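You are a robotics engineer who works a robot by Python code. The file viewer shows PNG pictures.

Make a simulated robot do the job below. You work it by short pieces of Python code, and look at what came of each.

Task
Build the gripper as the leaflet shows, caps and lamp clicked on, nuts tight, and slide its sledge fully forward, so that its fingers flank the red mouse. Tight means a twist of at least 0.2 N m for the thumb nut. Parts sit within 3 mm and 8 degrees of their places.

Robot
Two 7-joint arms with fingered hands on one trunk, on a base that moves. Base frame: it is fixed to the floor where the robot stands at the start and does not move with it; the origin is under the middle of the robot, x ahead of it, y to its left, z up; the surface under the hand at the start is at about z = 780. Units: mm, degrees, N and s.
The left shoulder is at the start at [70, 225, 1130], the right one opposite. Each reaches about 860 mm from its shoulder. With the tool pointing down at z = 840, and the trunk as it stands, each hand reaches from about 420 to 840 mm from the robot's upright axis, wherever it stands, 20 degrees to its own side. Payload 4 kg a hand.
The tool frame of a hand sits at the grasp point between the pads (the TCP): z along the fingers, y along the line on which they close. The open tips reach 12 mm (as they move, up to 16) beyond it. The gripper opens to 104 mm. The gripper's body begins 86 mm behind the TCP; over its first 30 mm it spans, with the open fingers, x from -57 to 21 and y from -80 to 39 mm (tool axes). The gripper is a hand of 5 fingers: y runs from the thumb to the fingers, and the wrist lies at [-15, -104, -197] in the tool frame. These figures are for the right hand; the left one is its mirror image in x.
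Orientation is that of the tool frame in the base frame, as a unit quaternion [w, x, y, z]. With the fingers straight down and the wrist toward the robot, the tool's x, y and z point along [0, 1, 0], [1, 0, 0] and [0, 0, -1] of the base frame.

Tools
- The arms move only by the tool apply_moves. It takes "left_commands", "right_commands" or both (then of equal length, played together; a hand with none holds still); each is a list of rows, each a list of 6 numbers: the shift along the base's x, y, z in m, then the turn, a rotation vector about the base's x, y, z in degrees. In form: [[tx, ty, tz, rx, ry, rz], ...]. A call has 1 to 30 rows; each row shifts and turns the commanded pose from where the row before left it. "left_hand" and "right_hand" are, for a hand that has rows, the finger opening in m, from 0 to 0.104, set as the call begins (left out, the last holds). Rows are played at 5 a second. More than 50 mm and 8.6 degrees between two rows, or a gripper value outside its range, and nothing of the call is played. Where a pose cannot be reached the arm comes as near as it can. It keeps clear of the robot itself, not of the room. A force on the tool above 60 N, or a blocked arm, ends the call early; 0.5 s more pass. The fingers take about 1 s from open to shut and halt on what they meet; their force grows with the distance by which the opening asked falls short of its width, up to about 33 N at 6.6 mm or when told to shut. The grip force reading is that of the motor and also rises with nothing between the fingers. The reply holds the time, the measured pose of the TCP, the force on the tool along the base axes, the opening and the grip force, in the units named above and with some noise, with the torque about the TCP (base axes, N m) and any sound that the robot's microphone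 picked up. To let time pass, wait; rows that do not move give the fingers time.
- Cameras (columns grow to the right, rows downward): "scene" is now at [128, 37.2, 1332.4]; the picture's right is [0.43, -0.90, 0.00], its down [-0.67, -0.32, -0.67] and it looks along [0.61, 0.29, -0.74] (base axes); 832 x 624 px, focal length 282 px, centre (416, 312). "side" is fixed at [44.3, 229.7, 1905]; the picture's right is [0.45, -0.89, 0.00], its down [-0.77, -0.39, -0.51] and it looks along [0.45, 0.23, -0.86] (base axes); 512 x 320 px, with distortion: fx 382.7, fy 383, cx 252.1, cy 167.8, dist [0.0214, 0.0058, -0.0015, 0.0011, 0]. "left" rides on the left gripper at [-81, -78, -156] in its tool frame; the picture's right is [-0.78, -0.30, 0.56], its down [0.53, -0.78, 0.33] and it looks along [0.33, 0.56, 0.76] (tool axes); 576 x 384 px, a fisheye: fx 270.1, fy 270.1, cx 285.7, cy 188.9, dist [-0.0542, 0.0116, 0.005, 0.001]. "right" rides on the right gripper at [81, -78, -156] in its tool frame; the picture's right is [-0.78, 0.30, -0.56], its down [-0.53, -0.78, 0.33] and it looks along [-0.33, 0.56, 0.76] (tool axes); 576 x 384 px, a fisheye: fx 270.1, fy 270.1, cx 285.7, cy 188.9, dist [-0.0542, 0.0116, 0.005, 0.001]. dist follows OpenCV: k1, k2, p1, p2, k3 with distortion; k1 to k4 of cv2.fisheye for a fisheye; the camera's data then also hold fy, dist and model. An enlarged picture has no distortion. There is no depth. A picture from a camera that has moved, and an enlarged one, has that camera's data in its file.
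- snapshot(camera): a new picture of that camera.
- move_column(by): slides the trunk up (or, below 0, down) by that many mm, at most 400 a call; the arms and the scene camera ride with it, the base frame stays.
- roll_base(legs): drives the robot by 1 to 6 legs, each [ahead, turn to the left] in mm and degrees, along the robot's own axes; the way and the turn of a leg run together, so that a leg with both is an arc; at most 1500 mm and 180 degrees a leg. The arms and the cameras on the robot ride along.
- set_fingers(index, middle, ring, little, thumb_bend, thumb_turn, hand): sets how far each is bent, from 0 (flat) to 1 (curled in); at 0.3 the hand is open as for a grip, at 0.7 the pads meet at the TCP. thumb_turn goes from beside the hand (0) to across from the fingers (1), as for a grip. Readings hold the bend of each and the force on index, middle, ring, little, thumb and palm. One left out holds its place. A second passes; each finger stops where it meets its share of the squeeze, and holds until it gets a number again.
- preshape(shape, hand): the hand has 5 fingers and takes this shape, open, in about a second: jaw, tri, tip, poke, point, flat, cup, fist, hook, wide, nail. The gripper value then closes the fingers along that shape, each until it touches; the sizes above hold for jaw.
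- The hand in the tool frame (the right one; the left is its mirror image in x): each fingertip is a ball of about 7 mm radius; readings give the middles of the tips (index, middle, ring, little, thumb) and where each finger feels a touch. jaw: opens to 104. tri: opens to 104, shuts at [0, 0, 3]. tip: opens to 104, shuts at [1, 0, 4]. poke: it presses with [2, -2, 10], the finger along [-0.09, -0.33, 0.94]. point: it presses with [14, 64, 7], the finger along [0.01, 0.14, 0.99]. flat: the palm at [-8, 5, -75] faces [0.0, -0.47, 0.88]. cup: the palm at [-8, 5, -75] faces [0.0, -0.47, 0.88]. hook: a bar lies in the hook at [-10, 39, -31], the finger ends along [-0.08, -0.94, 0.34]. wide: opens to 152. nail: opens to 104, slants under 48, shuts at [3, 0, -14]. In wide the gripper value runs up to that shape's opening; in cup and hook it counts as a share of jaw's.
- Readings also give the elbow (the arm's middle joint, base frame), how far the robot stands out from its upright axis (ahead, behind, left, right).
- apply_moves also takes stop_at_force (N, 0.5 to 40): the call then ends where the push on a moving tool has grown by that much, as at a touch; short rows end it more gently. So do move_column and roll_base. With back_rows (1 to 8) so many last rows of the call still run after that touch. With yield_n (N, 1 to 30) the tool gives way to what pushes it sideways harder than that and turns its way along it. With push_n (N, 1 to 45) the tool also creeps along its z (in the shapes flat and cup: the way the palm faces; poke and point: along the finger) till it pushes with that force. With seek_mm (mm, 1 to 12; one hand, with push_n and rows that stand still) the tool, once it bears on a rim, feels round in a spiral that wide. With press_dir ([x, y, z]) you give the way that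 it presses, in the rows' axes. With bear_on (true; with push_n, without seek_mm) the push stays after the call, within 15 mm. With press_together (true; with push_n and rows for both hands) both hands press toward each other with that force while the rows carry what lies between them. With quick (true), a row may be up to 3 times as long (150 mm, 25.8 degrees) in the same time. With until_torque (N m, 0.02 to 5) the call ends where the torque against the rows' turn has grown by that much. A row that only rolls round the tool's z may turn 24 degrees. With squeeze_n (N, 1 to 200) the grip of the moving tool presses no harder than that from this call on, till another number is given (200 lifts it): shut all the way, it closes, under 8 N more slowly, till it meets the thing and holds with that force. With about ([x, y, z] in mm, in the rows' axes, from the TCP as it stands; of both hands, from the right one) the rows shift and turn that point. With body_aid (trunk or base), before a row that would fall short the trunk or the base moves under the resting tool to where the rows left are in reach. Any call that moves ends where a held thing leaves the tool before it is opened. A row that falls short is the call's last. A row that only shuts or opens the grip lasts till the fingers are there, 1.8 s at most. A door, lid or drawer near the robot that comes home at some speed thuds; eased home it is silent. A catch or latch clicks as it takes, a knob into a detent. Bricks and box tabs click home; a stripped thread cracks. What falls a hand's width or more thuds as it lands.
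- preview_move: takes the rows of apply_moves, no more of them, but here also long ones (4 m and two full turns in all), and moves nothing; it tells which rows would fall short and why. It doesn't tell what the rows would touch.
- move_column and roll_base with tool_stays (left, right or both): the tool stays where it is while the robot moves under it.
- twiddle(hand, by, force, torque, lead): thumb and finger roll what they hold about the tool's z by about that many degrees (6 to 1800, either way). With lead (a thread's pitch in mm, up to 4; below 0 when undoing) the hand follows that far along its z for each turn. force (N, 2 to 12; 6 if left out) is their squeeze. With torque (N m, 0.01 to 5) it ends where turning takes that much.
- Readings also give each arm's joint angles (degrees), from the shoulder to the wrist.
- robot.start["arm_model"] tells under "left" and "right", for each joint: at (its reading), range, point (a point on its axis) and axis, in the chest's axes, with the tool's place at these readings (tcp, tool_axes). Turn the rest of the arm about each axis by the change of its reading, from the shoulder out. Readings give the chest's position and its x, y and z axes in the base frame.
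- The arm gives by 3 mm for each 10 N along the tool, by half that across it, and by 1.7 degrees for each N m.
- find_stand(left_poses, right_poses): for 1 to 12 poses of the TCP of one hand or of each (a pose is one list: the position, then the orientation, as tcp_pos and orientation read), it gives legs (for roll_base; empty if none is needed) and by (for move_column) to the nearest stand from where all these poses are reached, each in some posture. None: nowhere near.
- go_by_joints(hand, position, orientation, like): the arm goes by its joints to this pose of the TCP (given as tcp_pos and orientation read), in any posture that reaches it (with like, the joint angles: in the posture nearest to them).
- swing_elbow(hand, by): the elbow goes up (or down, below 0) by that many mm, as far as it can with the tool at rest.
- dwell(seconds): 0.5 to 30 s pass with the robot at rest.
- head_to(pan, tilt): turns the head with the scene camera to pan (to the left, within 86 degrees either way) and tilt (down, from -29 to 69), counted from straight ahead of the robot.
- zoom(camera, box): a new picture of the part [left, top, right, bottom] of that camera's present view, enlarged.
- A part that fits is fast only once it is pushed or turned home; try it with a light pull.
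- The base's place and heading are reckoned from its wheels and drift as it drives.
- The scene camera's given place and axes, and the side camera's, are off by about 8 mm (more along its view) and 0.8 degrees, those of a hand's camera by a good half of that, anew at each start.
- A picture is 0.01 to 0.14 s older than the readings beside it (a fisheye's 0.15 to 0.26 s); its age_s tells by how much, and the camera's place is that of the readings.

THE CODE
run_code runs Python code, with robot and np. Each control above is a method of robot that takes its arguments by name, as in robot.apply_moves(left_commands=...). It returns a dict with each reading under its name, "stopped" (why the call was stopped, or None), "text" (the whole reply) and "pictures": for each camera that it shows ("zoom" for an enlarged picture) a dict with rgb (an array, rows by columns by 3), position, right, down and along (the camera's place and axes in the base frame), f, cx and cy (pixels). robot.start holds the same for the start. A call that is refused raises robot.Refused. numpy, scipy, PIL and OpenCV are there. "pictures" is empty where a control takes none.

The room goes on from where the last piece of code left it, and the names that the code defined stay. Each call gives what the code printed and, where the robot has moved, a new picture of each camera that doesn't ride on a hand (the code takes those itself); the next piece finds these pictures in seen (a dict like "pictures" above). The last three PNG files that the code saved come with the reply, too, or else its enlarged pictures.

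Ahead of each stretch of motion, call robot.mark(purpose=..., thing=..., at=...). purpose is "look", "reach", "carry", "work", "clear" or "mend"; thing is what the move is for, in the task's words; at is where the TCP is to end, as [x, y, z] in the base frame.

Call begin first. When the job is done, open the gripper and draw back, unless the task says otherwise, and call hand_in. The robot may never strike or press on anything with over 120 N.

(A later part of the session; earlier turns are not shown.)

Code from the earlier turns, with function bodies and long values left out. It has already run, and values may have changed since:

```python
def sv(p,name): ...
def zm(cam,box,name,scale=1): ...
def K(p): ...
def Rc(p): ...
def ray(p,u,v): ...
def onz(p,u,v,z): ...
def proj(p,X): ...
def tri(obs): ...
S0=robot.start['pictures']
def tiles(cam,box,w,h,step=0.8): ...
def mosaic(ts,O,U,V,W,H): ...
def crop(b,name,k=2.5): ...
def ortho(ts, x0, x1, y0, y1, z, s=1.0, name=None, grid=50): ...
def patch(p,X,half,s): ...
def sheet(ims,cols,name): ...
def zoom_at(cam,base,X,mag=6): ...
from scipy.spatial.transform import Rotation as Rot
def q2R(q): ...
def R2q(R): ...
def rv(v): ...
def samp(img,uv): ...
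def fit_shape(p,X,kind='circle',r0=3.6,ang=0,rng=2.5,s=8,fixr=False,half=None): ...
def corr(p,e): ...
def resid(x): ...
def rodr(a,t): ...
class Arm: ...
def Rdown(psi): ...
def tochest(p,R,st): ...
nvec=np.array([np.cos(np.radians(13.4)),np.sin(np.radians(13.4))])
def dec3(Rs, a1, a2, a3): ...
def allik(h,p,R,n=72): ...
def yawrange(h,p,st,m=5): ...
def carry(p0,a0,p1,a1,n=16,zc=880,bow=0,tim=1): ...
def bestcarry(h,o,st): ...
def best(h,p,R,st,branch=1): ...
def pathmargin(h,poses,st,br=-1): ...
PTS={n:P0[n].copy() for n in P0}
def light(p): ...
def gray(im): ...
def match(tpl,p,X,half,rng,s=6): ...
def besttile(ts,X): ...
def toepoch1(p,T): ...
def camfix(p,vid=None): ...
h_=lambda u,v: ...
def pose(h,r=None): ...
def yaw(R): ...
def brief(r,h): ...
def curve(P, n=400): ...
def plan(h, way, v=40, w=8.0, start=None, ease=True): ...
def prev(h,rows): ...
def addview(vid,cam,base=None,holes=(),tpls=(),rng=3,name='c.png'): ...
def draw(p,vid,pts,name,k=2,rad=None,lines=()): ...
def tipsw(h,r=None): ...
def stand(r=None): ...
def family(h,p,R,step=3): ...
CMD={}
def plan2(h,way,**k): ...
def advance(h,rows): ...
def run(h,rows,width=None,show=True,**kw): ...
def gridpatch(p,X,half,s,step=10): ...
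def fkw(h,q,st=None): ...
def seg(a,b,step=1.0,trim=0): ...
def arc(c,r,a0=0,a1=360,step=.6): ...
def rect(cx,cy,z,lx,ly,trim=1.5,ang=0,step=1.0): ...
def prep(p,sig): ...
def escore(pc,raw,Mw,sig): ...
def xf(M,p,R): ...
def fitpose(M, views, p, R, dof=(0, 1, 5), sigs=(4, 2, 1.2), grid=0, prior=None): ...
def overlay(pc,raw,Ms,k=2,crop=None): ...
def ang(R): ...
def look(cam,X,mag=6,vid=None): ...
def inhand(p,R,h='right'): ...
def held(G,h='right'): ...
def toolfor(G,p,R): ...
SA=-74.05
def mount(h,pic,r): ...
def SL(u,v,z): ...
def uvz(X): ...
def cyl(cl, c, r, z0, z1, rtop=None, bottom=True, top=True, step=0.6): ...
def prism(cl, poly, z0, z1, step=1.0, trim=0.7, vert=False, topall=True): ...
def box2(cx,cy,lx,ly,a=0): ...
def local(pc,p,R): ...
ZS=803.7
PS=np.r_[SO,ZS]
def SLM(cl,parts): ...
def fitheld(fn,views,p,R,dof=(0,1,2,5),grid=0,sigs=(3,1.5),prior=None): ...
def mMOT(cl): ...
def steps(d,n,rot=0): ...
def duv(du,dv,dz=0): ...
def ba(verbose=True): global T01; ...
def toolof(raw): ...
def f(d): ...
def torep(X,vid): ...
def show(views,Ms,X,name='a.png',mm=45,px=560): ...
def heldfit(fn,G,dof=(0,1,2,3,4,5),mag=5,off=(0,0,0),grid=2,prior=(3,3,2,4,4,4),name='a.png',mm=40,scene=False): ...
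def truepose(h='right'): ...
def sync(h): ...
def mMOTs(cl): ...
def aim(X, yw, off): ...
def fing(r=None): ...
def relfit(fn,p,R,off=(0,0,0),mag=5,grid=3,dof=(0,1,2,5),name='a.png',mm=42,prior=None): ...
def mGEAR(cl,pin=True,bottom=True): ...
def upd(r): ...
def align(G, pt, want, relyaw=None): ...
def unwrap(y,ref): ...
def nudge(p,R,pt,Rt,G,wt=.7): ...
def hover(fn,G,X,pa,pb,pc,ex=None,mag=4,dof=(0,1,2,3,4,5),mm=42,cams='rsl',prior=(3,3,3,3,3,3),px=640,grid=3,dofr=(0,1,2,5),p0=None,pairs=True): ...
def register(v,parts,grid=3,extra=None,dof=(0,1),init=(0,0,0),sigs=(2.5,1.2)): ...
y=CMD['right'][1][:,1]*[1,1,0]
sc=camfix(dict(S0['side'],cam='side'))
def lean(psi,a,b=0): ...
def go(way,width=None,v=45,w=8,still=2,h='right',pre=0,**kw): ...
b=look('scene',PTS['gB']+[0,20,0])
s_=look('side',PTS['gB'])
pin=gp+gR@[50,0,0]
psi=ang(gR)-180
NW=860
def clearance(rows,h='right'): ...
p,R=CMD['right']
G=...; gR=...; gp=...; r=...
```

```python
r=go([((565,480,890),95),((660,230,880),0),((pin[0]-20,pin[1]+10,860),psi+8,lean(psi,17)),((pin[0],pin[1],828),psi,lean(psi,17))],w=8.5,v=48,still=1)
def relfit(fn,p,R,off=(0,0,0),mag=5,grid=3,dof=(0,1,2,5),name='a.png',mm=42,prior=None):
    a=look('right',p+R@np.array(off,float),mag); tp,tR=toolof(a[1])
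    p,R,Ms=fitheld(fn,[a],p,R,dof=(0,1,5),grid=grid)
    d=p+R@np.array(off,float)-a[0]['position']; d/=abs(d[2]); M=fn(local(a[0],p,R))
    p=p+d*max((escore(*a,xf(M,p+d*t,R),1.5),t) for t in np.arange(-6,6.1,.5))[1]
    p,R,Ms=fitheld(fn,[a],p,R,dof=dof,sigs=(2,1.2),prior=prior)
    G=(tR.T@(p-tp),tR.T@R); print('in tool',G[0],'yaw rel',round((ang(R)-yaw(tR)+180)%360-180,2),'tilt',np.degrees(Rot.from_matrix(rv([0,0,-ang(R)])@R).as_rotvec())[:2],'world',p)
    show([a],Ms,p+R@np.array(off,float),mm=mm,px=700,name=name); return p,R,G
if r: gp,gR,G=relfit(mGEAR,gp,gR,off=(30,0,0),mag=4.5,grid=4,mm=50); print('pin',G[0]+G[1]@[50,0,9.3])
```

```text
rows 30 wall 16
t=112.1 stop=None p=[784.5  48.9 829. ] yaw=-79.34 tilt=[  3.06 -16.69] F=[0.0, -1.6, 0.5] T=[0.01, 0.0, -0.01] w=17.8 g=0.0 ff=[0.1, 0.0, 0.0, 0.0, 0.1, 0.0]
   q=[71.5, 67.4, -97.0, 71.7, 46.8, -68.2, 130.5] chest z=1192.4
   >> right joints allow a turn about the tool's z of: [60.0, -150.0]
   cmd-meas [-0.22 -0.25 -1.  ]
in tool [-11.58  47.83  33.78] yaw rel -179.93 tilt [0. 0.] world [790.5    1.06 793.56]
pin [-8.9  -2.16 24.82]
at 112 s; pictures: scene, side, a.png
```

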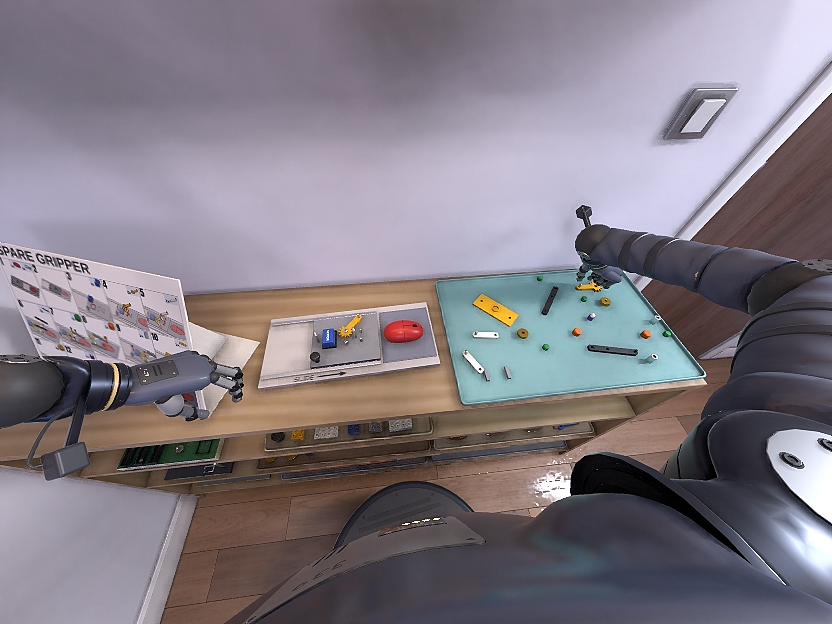

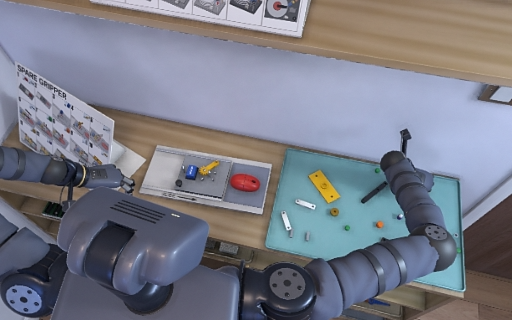

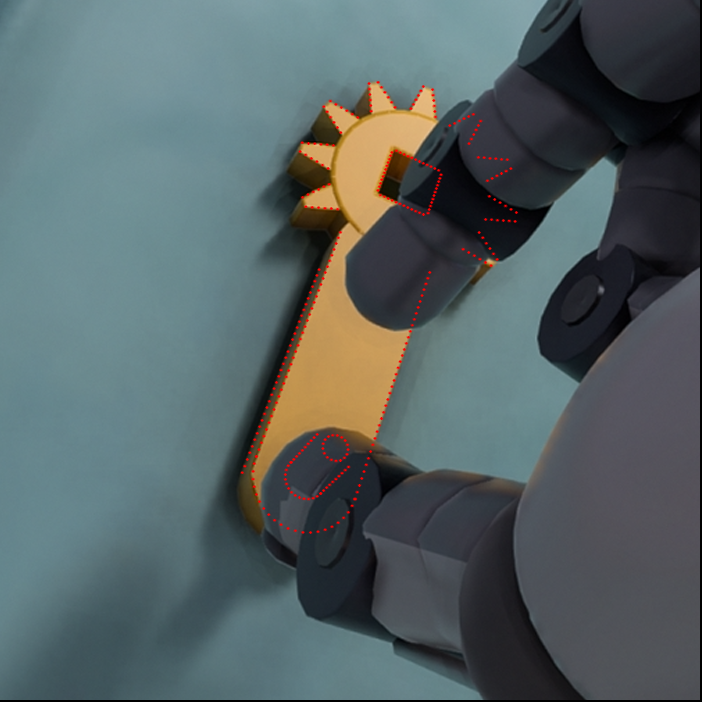

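```python
def down_to(G,pt,want,relyaw=None,over=1.0,f=2.5):
    d,dy=align(G,pt,want,relyaw); print('shift',d,round(dy,2)); dz=d[2]
    rows=steps([d[0],d[1],max(-5,dz+5)],1,dy); rest=dz-max(-5,dz+5)
    if rest<-5: rows+=steps([0,0,rest+4],int(np.ceil(-(rest+4)/5))); rest=-4
    rows+=steps([0,0,rest-over],3)
    r=run('right',rows,stop_at_force=f); fing(); return r
r=down_to(G,(50,0,9.5),(0.4,0,3.3),180)
gp,gR,G=relfit(mGEAR,gp,gR,off=(30,0,0),mag=4.5,mm=42); print('pin',G[0]+G[1]@[50,0,9.3])
```

```text
shift [ -2.96   1.63 -23.1 ] 0.07
t=113.8 stop=None p=[781.5  49.5 805.1] yaw=-79.47 tilt=[  2.94 -16.82] F=[1.2, -0.5, 2.2] T=[-0.02, -0.02, -0.01] w=18.4 g=0.1 ff=[1.2, 0.0, 0.0, 0.0, 0.0, 0.0]
   q=[68.6, 65.6, -97.2, 69.4, 46.0, -65.8, 132.5] chest z=1192.4
   >> right joints allow a turn about the tool's z of: [60.0, -150.0]
   cmd-meas [-0.18  0.78 -1.2 ]
   tips [[1.1, 13.7, 2.9], [-8.9, -3.3, -46.8], [-24.7, -7.1, -55.0], [-36.7, -7.4, -62.7], [0.3, -14.8, 3.3]] 
   touch [[-4.3, 15.5, 11.3], None, None, None, None] [1.2, 0.0, 0.0, 0.0, 0.0, 0.0] [0.64, 0.93, 0.95, 0.96, 0.63, 1.0]
in tool [-1.78 49.01 11.95] yaw rel -179.59 tilt [0. 0.] world [792.7    1.04 791.58]
pin [ 0.63 -0.97  2.87]
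at 114 s; pictures: scene, side, a.png
```

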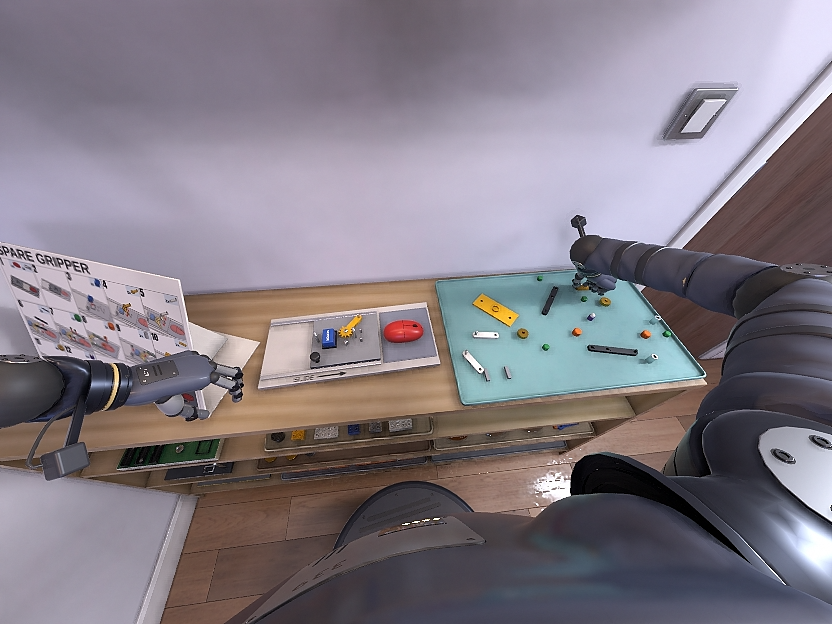

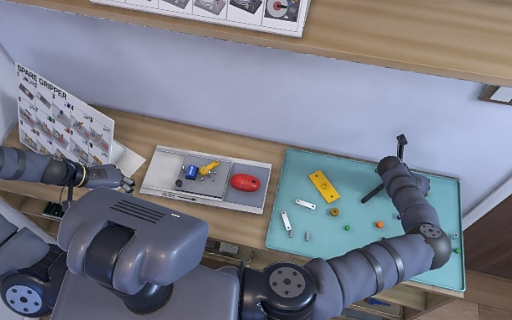

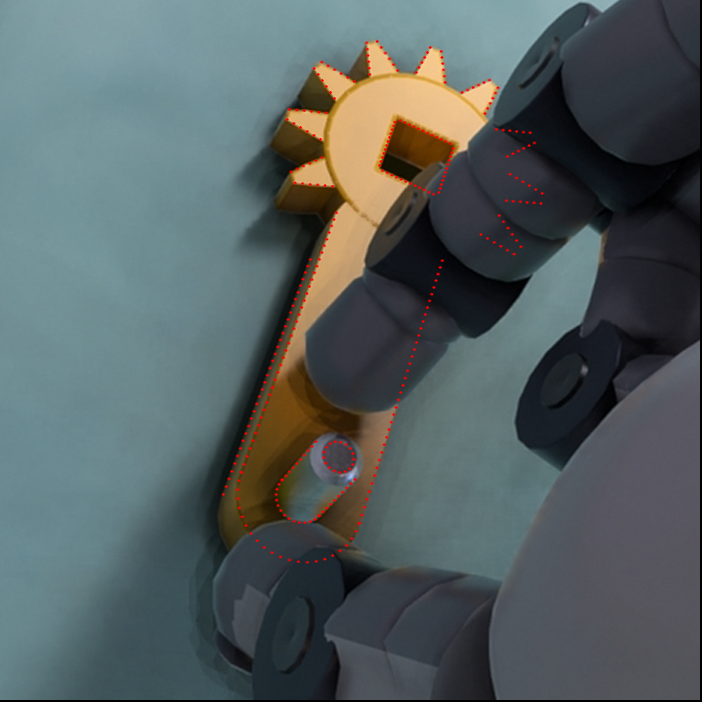

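```python
r=run('right',steps([0,0,.6],1)+[[0]*6]*2,width=0,squeeze_n=10); fing()
robot.mark(purpose='carry',thing='the second gear arm, onto the near square peg',at=[float(x) for x in SL(98,-54,825)])
r=run('right',steps([-1,0,12],2)+[[0]*6]*2); fing()
gp,gR,G=relfit(mGEAR,gp+[-1,0,12],gR,off=(30,0,0),mag=4.5,dof=(0,1,2,3,4,5),prior=(3,3,4,5,5,4),mm=42); print('pin',G[0]+G[1]@[50,0,9.3])
```

```text
t=115.2 stop=None p=[781.3  49.6 805.1] yaw=-79.34 tilt=[  3.06 -16.69] F=[0.2, -0.1, 0.5] T=[-0.04, 0.04, -0.01] w=2.2 g=4.3 ff=[10.1, 0.1, 0.0, 0.0, 8.4, 0.0]
   q=[68.6, 65.7, -97.2, 69.5, 46.0, -65.8, 132.5] chest z=1192.3
   >> right joints allow a turn about the tool's z of: [60.0, -150.0]
   cmd-meas [ 0.02  0.68 -0.6 ]
   tips [[1.2, 7.4, 4.2], [-8.6, -4.2, -50.8], [-24.6, -7.7, -59.2], [-36.0, -7.6, -65.9], [-0.4, -8.8, 3.3]] 
   touch [[-1.5, 3.5, 4.0], None, None, None, [1.4, -4.5, 3.3]] [10.1, 0.1, 0.0, 0.0, 8.4, 0.0] [0.7, 0.96, 0.97, 0.99, 0.69, 1.0]
t=116.2 stop=None p=[780.7  49.6 814.8] yaw=-79.34 tilt=[  3.07 -16.8 ] F=[0.6, 0.0, 0.0] T=[0.01, -0.01, -0.01] w=2.0 g=5.1 ff=[4.5, 0.0, 0.0, 0.0, 4.1, 0.0]
   q=[69.5, 66.8, -96.6, 71.2, 46.0, -67.3, 131.9] chest z=1192.3
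   >> right joints allow a turn about the tool's z of: [60.0, -150.0]
   cmd-meas [-0.38  0.68  1.7 ]
   tips [[1.2, 7.4, 4.2], [-9.0, -4.1, -56.1], [-25.2, -5.7, -63.0], [-36.3, -6.5, -67.4], [-0.4, -8.8, 3.3]] 
   touch [[0.0, 3.6, 3.4], None, None, None, [-0.4, -3.8, 2.8]] [4.5, 0.0, 0.0, 0.0, 4.1, 0.0] [0.69, 0.99, 1.0, 1.0, 0.69, 1.0]
in tool [-2.94 47.44 11.43] yaw rel 178.63 tilt [-0.87 -3.39] world [788.75   2.96 802.93]
pin [ 1.65 -1.92  0.04]
at 116 s; pictures: scene, side, a.png
```

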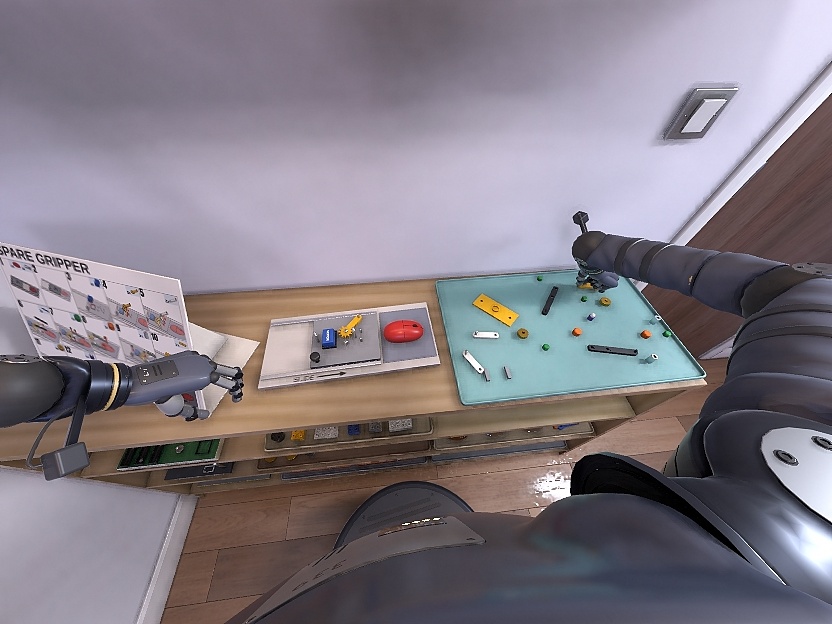

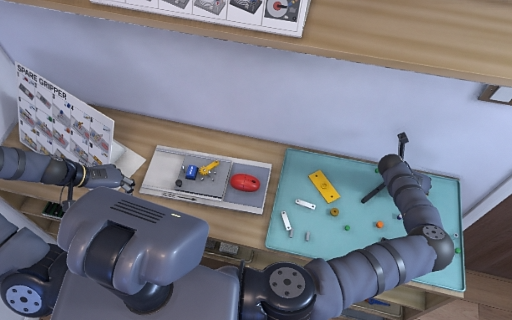

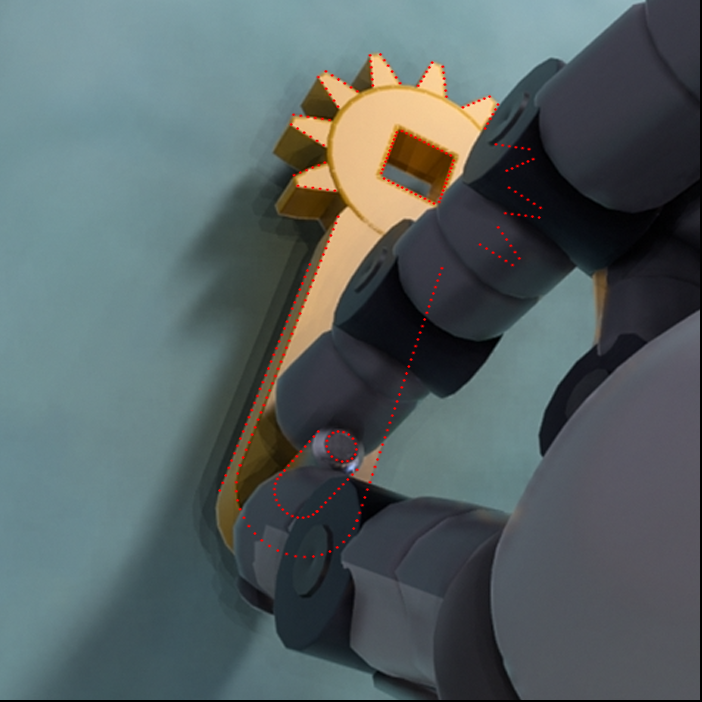

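```python
r=run('right',[[0]*6]*5,squeeze_n=10); fing()
gp,gR,G=relfit(mGEAR,gp,gR,off=(30,0,0),mag=4.5,dof=(0,1,2,3,4,5),prior=(3,3,4,5,5,4),mm=42); print('pin',G[0]+G[1]@[50,0,9.3])
b=look('scene',gp); s_=look('side',gp); sheet([b[1]['rgb'][150:500,200:650],s_[1]['rgb']],2,'b.png')
```

```text
t=117.2 stop=None p=[780.8  49.8 814.9] yaw=-79.34 tilt=[  3.07 -16.8 ] F=[0.6, 0.2, 0.3] T=[0.0, 0.01, -0.01] w=2.0 g=4.5 ff=[4.5, 0.0, 0.0, 0.0, 4.2, 0.0]
   q=[69.5, 66.7, -96.6, 71.2, 46.0, -67.2, 131.9] chest z=1192.4
   >> right joints allow a turn about the tool's z of: [60.0, -150.0]
   cmd-meas [-0.48  0.48  1.6 ]
   tips [[1.2, 7.4, 4.2], [-9.0, -4.1, -56.1], [-25.2, -5.7, -63.0], [-36.3, -6.5, -67.4], [-0.4, -8.8, 3.3]] 
   touch [[0.7, 3.0, 3.5], None, None, None, [-0.3, -4.2, 2.9]] [4.5, 0.0, 0.0, 0.0, 4.2, 0.0] [0.69, 0.99, 1.0, 1.0, 0.69, 1.0]
in tool [-3.15 47.67 11.74] yaw rel 178.67 tilt [-1.04 -3.27] world [788.8    2.93 802.65]
pin [ 1.35 -1.71  0.43]
at 117 s; pictures: scene, side, a.png, b.png
```

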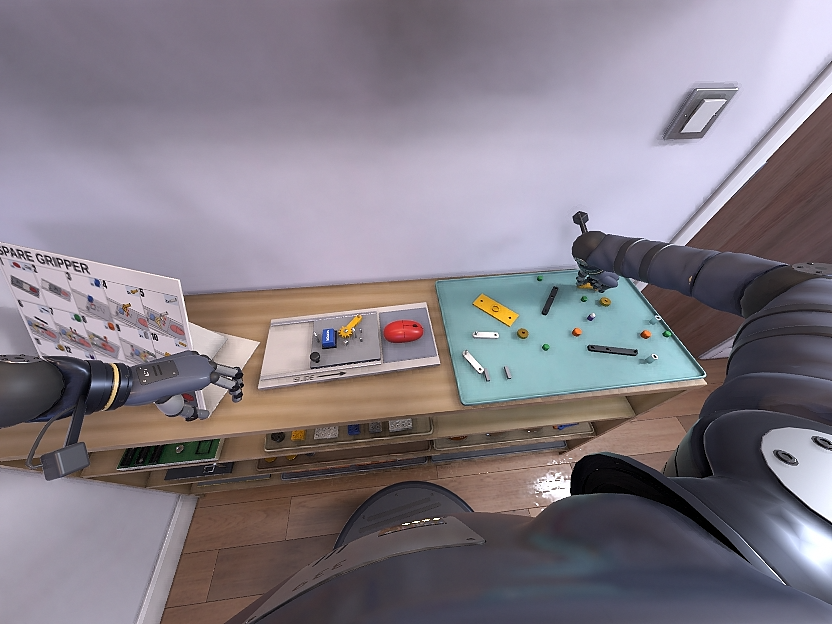

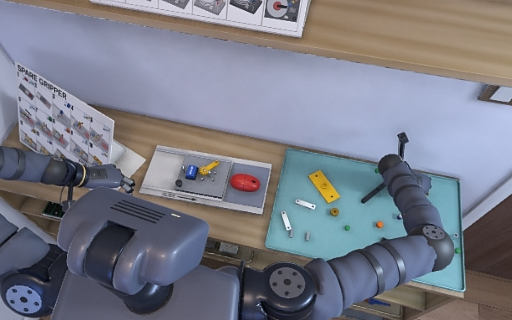

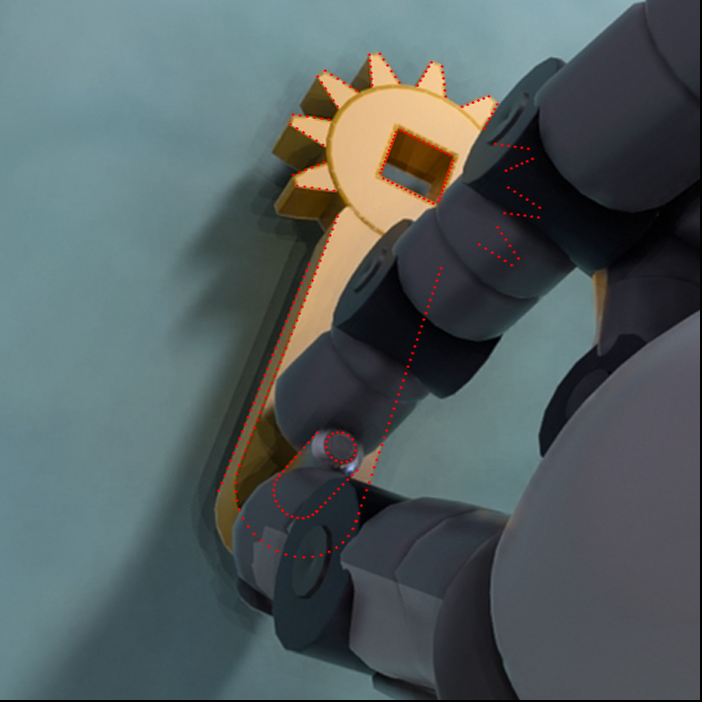

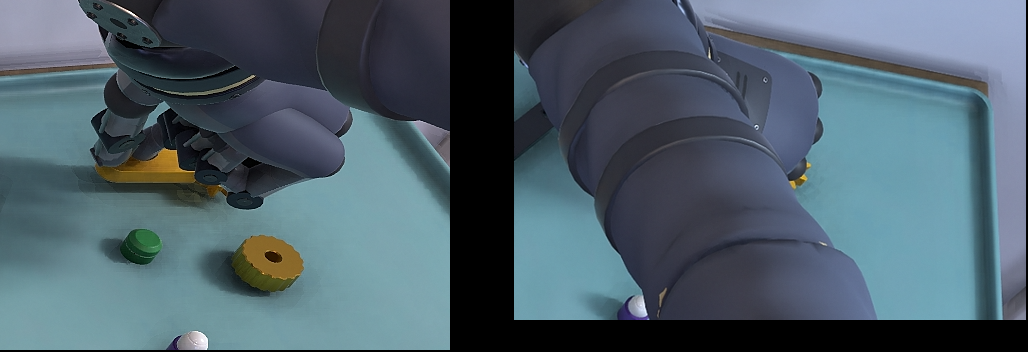

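```python
names=['go','run','steps','plan2','lean','sync','truepose','pose','upd','brief','fing','toolfor','unwrap','align','down_to','nudge','hover','relfit','register','fitheld','look','mGEAR','xf','prism','cyl','seg','arc','rect','box2','overlay','show','sheet','sv','patch','gridpatch','SL','uvz','duv','Rdown','aim','fit_shape','draw','zoom_at','camfix','tri','onz','proj']
print(PTS)
b=robot.snapshot(camera='right')['pictures']['right']; sv(b,'a.png')
b=robot.snapshot(camera='scene')['pictures']['scene']; sv(b,'b.png')
```

```text
{'ph1': array([693.56, 329.64, 791.28]), 'ph2': array([645.26, 256.11, 791.11]), 'l1': array([581.07, 297.23, 793.33]), 'l2': array([482.5 , 336.89, 793.33]), 'n1': array([595.92, 228.44, 798.8 ]), 'n2': array([734.38, -10.58, 798.8 ]), 'f1a': array([578.72,  61.88, 793.34]), 'f1b': array([578.85,  25.69, 793.34]), 'f2a': array([768.47, 117.12, 793.34]), 'f2b': array([735.77, 132.53, 793.39]), 's1': array([561.87, -68.6 , 808.88]), 's2': array([ 684.06, -121.49,  808.91]), 'gA': array([513.03, 209.83, 793.34]), 'gB': array([793.88,  -0.77, 793.31]), 'arrow': array([433.01, 646.69, 794.87]), 'slide': array([411.26, 728.72, 794.93]), 'pad1': array([609.81, 598.1 , 796.15]), 'pad3': array([461.57, 556.  , 812.5 ]), 'pad2': array([643.9 , 480.18, 794.82]), 'pad4': array([493.69, 441.6 , 812.5 ]), '0rear': array([470.22, 821.62, 846.94]), '0front': array([494.64, 736.96, 846.95]), '0sqF': array([503.96, 762.15, 817.71]), '0sqN': array([473.43, 753.3 , 817.75]), '0rdF': array([510.92, 726.82, 819.45]), '0rdN': array([485.9 , 719.63, 819.46]), 'rear': array([498.65, 725.59, 846.12]), 'front': array([522.45, 640.83, 846.96]), 'sqF': array([531.71, 666.04, 817.69]), 'sqN': array([501.05, 657.33, 817.74]), 'rdF': array([538.66, 630.89, 819.45]), 'rdN':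 array([513.65, 623.83, 819.45]), 'mot': array([587.27, 393.68, 807.53])}
at 117 s; pictures: a.png, b.png
```

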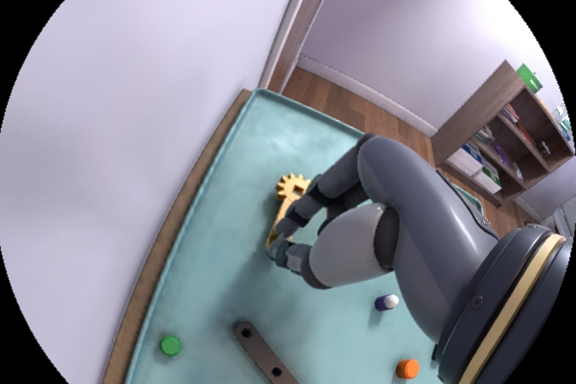

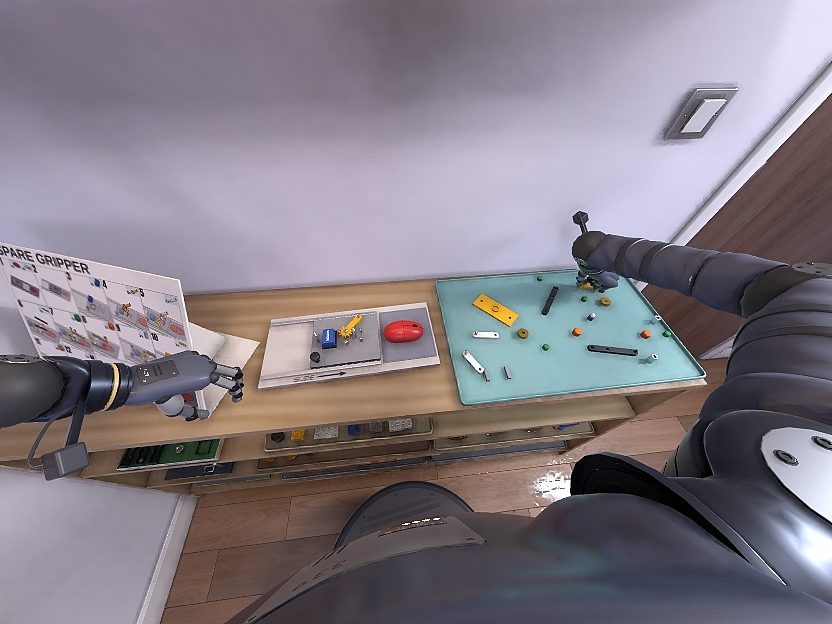

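```python
z=robot.zoom(camera='scene',box=[0,235,215,400])['pictures']['zoom']; sv(z,'a.png')
z=robot.zoom(camera='scene',box=[295,290,435,395])['pictures']['zoom']; sv(z,'b.png')
b=robot.snapshot(camera='side')['pictures']['side']; sv(b,'c.png')
sync('right')
tp,ty,tl=toolfor(G, SL(66,-16,ZS+8)+[0,0,17], rv([0,0,SA-50])); print(tp,ty,tl,uvz(tp)); print(CMD['right'][0],yaw(CMD['right'][1]))
```

```text
[473.89 617.36 838.14] 57.346001005984554 [11.31 11.67  0.45] [ 98.07 -52.09 838.14]
[779.6  49.7 814.8] -79.39810553390839
at 117 s; pictures: a.png, b.png, c.png
```

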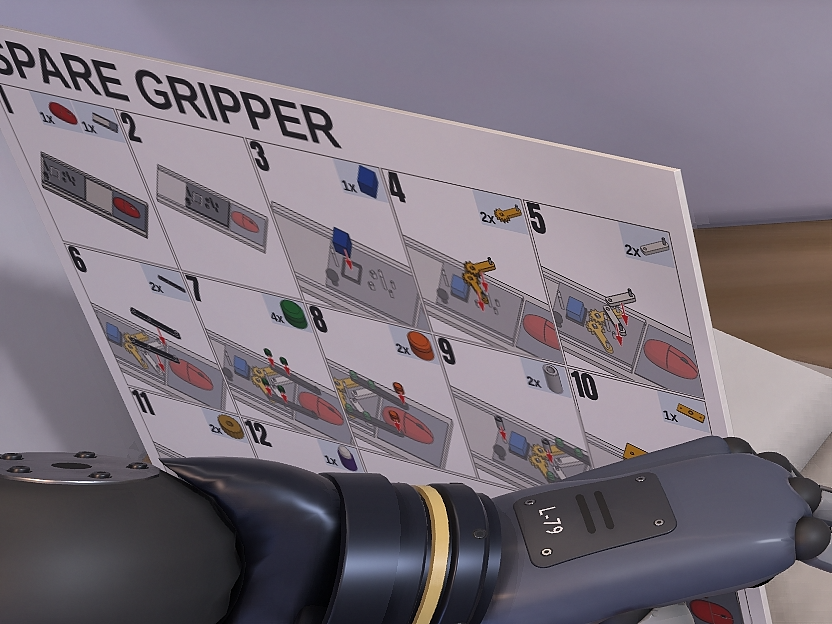

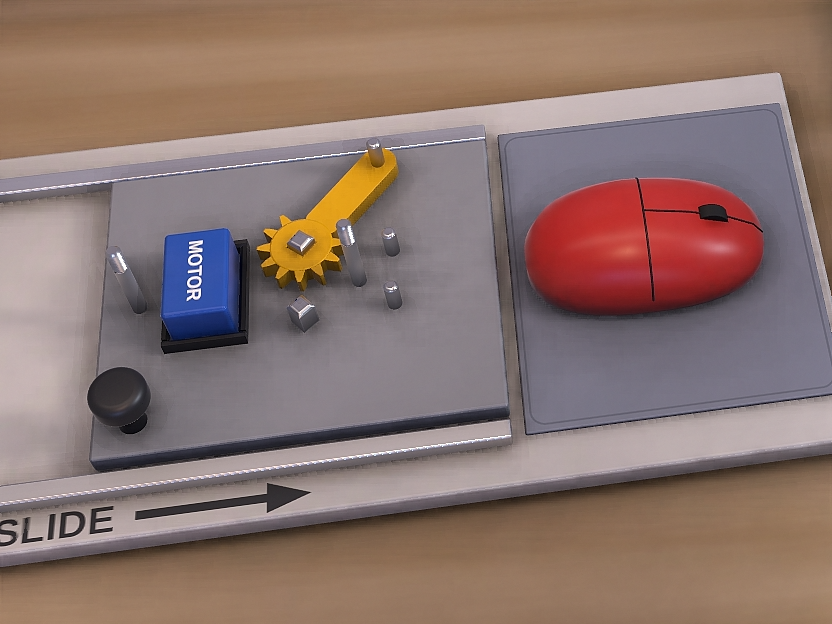

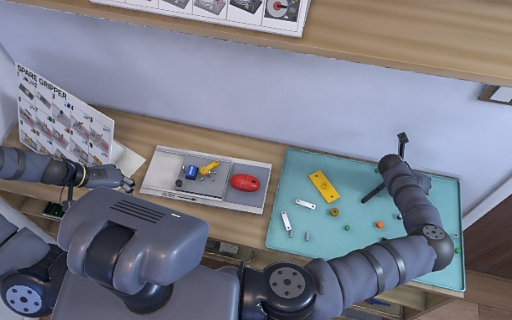

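```python
robot.mark(purpose='carry',thing='second gear arm',at=[float(x) for x in tp-[0,0,17]])
p0=CMD['right'][0]; y0=yaw(CMD['right'][1])
l0=np.degrees(Rot.from_matrix(CMD['right'][1]@Rdown(y0).T).as_rotvec()); print(l0,lean(y0,17))
way=[(p0+[-8,4,30],y0+2,lean(y0+2,17)),((715,130,872),-55,lean(-55,17)),((600,360,878),5,lean(5,16.5)),((490,585,876),54,lean(54,16.3)),(tp+[0,0,26],ty,tl),(tp,ty,tl)]
r=go(way,v=32,w=6.5,still=2)
fing()
```

```text
[  3.14 -16.76   0.  ] [  3.13 -16.71   0.  ]
rows 27 wall 21
t=122.7 stop=None p=[473.2 616.9 840.9] yaw=57.58 tilt=[11.59 11.85] F=[0.0, 0.0, -0.6] T=[-0.01, -0.01, 0.02] w=2.1 g=4.3 ff=[4.4, 0.0, 0.0, 0.0, 4.4, 0.1]
   q=[75.2, 35.4, -104.8, 109.6, 40.6, -36.0, 67.1] chest z=1195.4
   >> right joints allow a turn about the tool's z of: [140.0, -20.0]
   cmd-meas [ 0.69  0.46 -2.76]
   tips [[1.2, 7.4, 4.2], [-8.8, -1.8, -55.7], [-25.3, -4.2, -64.6], [-36.9, -6.5, -68.3], [-1.0, -9.5, 2.9]] 
   touch [[0.6, 1.7, 4.3], None, None, None, [-0.2, -4.4, 3.8]] [4.4, 0.0, 0.0, 0.0, 4.4, 0.1] [0.69, 0.99, 1.0, 1.0, 0.69, 1.0]
at 123 s; pictures: scene, side
```

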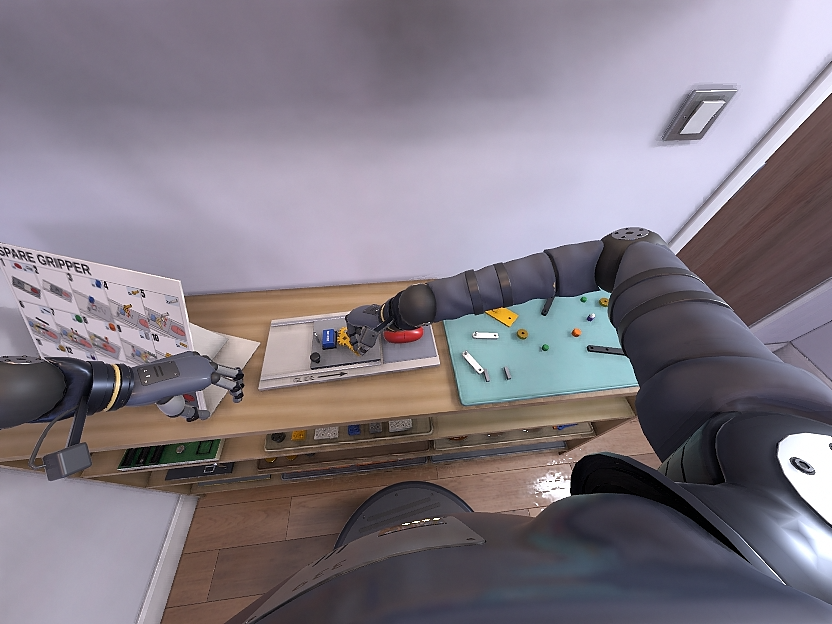

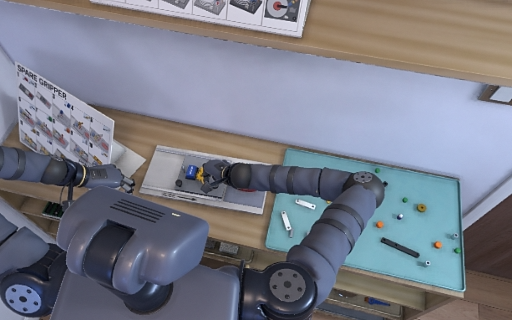

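```python
X=SL(70,-18,ZS+16)
ims=[look('right',X,3)[1]['rgb'],look('scene',X,6)[1]['rgb'],look('left',X,6)[1]['rgb']]
print([i.shape for i in ims]); sheet(ims,2,'a.png')
```

```text
[(576, 576, 3), (624, 832, 3), (576, 576, 3)]
at 123 s; pictures: a.png
```

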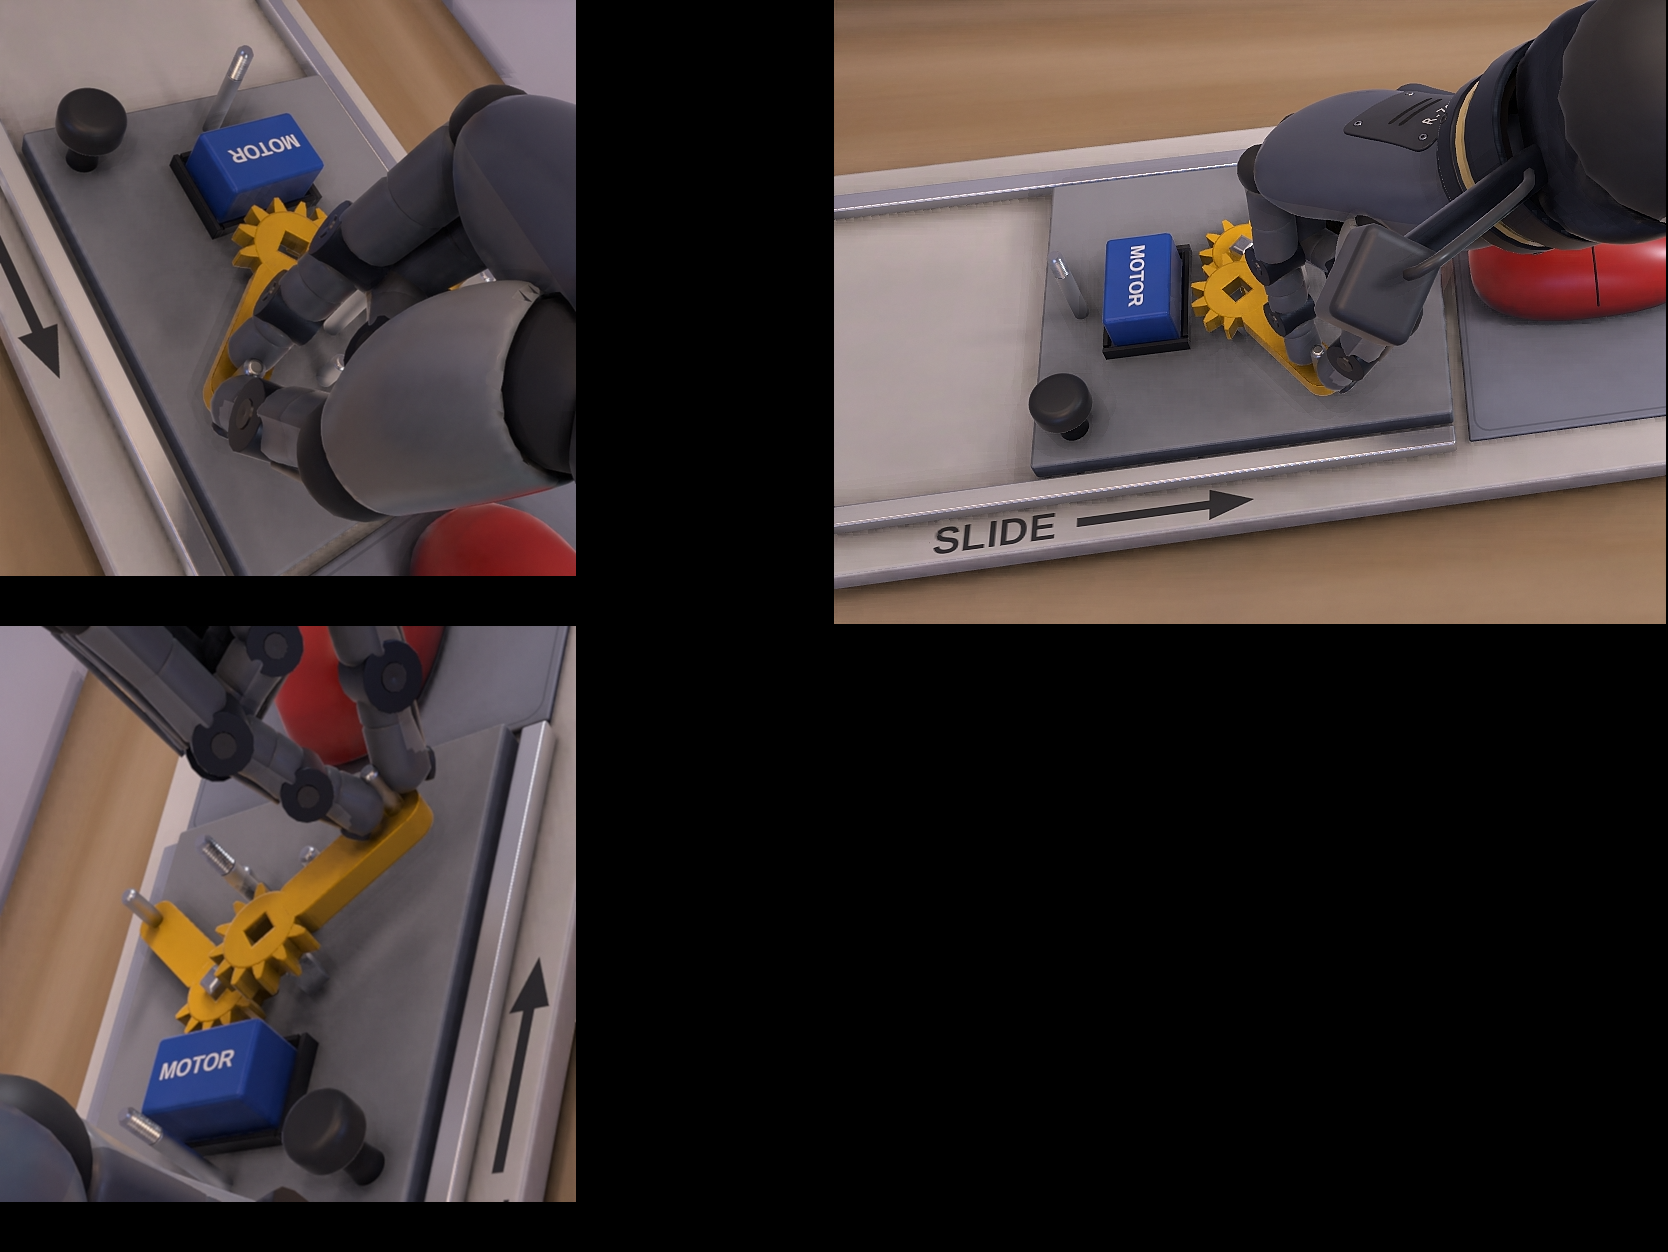

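```python
print(PS,ZS)
pB,RB,vs=hover(mGEAR,G,SL(62,-16,ZS+16),['frame','rear','edge'],['frame','rear','edge'],['frame','rear','front','sqN','edge'],mag=3.2,mm=65,px=640)
```

```text
[497.02 725.97 803.7 ] 803.7
right reg [-2.7  -3.16  4.35] -0.14  scene reg [ 1.03 -0.44  0.  ] 0.0  left reg [ 5.77 -2.35  0.  ] 0.0  
pred [ 63.04 -14.11  23.51]
[0, 1] uvz [ 67.39 -19.38  33.63] ang -51.19 tilt [0.91 1.72]
[0, 2] uvz [ 65.03 -15.83  27.16] ang -50.72 tilt [0.08 2.62]
[1, 2] uvz [ 66.3  -14.37  25.88] ang -51.17 tilt [-0.06  2.49]
[0, 1, 2] uvz [ 65.13 -15.71  27.11] ang -50.88 tilt [-0.28  2.6 ]
at 123 s; pictures: a.png
```

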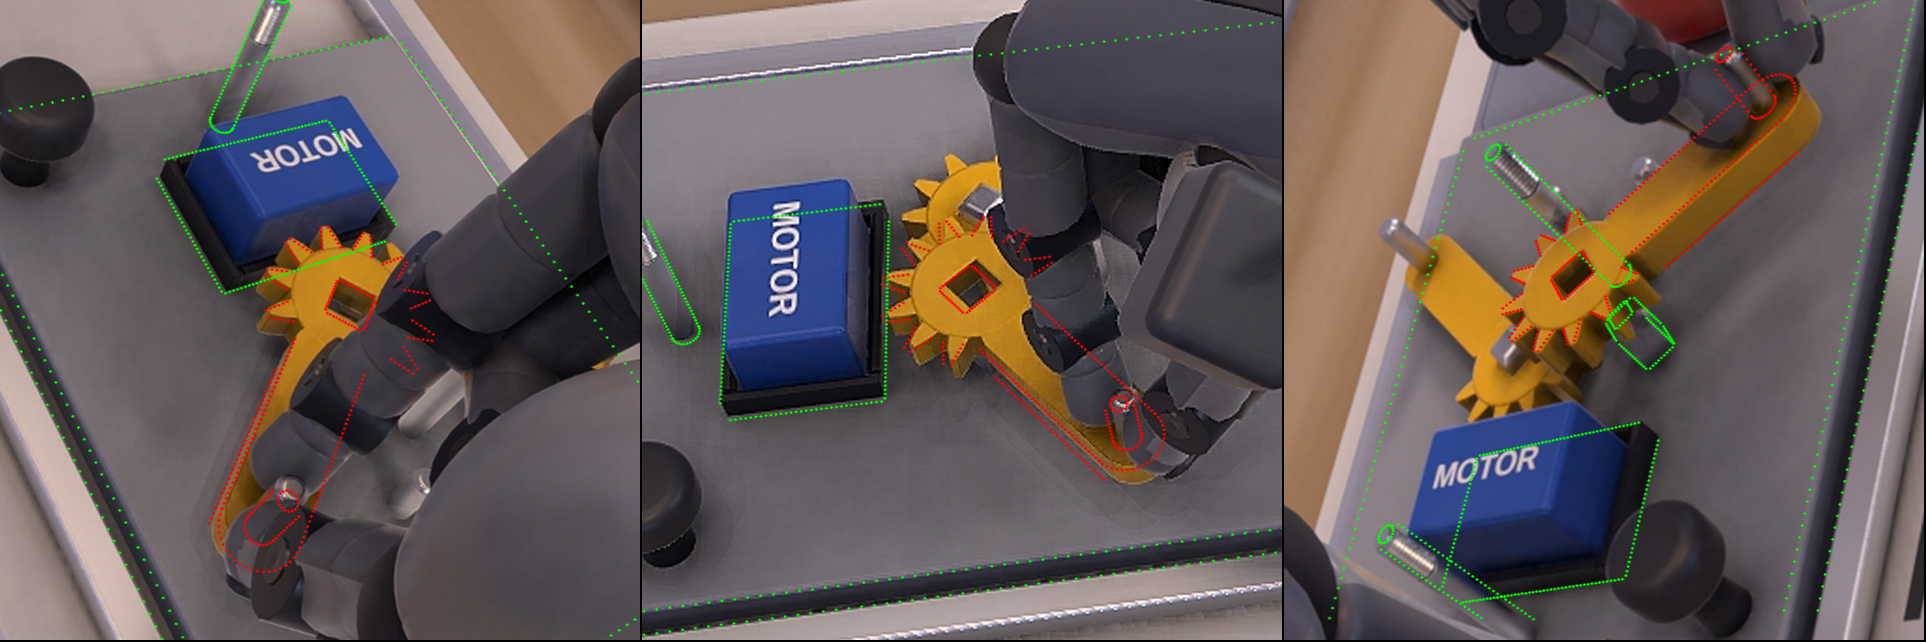

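```python
def sub(fn,p,a):
    # model fn placed at p, turned a, in sledge axes
    R=rv([0,0,a]); p=np.array(p,float)
    return lambda cl: xf(fn(R.T@(cl-p)),p,R)
def frame_vis(cl):
    M=prism(cl,box2(26.3,0,32.8,46.8),0,6,topall=False)
    return M[~hid_box(cl,M[:,:3],[26.3-12,-19,0],[26.3+12,19,22])]
def hid_box(cl,P,lo,hi):
    d=cl-P; lo=np.array(lo,float); hi=np.array(hi,float)
    with np.errstate(divide='ignore',invalid='ignore'):
        t1=(lo-P)/d; t2=(hi-P)/d
    tn=np.minimum(t1,t2).max(1); tf=np.maximum(t1,t2).min(1)
    return (tf>np.maximum(tn,0.002))&(tn<1)
def rear_vis(cl):
    M=cyl(cl,(0,0),2.95,0,42,1.9); return M[~hid_box(cl,M[:,:3],[26.3-12,-19,0],[26.3+12,19,22])]
def motor_vis(cl):
    M=sub(mMOT,(26.3,0,22),90)(cl); return M[M[:,2]>7]
exA=lambda cl: np.vstack([frame_vis(cl),rear_vis(cl),motor_vis(cl)])
pB,RB,vs=hover(mGEAR,G,SL(52,-16,ZS+16),[],[],['front','sqN'],ex=exA,mag=3.2,mm=65,px=640,dofr=(0,1))
```

```text
right reg [-0.16  0.59  0.  ] 0.0  scene reg [1.84 0.73 0.  ] 0.0  left reg [ 6.29 -2.64  0.  ] 0.0  
pred [ 65.95 -17.58  27.86]
[0, 1] uvz [ 68.35 -19.92  33.26] ang -51.32 tilt [1.05 1.89]
[0, 2] uvz [ 65.55 -15.26  26.22] ang -50.9 tilt [-0.11  2.52]
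[1, 2] uvz [ 66.73 -14.16  25.01] ang -51.06 tilt [0.1  2.37]
[0, 1, 2] uvz [ 65.99 -14.93  25.84] ang -51.44 tilt [0.07 2.2 ]
at 123 s; pictures: a.png
```

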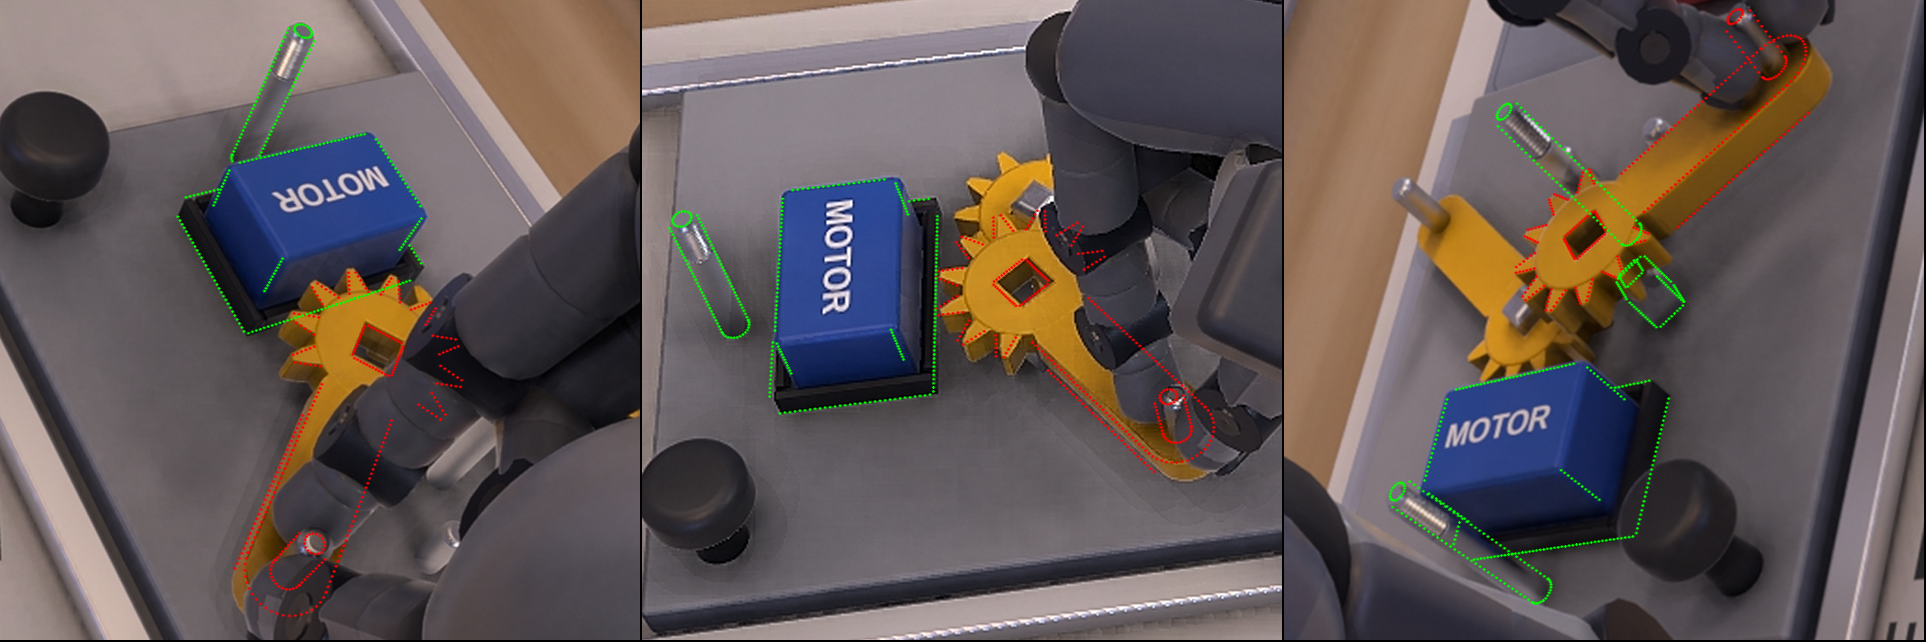

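```python
pB2=SL(65.9,-15.25,ZS+26.2)
G=(CMD['right'][1].T@(pB2-truepose()[0]),CMD['right'][1].T@RB); print(G[0])
rows=nudge(pB2,RB,SL(66,-16,ZS+23.5),rv([0,0,SA-50]),G,wt=.8); print(np.array(rows)*[1000,1000,1000,1,1,1])
rows+=steps([0,0,-17],7)
r=run('right',rows,stop_at_force=3.5); fing()
X=SL(70,-22,ZS+8)
ims=[look('right',X,3.5)[1]['rgb'],look('left',X,7)[1]['rgb'],look('scene',X,6)[1]['rgb'][24:600,128:704]]; sheet(ims,3,'a.png')
```

```text
[-5.26 48.97 12.81]
[[ 0.56 -0.7  -1.18 -1.42  1.05  1.44]]
t=124.8 stop=stopped in row 8 (right hand): the force on the tool changed by as much as was asked; the commanded pose now lies on the row's line, as far along as the tool got p=[475.6 615.2 826.7] yaw=58.93 tilt=[ 9.86 13.14] F=[-1.4, -2.2, 0.8] T=[0.03, 0.03, 0.01] w=1.5 g=6.6 ff=[6.9, 0.0, 0.1, 0.0, 6.9, 0.0]
   q=[75.6, 34.2, -106.6, 106.6, 44.7, -33.7, 63.4] chest z=1195.4
   >> right joints allow a turn about the tool's z of: [140.0, -360.0]
   >> stopped in row 8 (right hand): the force on the tool changed by as much as was asked; the commanded pose now lies on the row's line, as far along as the tool got
   cmd-meas [-1.37  0.95 -0.24]
   tips [[1.7, 4.6, 2.8], [-8.4, -2.2, -58.1], [-25.0, -4.4, -65.4], [-37.1, -4.6, -70.0], [0.5, -10.8, 4.4]] 
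   touch [[0.3, 1.8, 6.1], None, None, None, [0.6, -4.8, 3.0]] [6.9, 0.0, 0.1, 0.0, 6.9, 0.0] [0.7, 1.0, 1.0, 1.0, 0.7, 1.0]
at 125 s; pictures: scene, side, a.png
```

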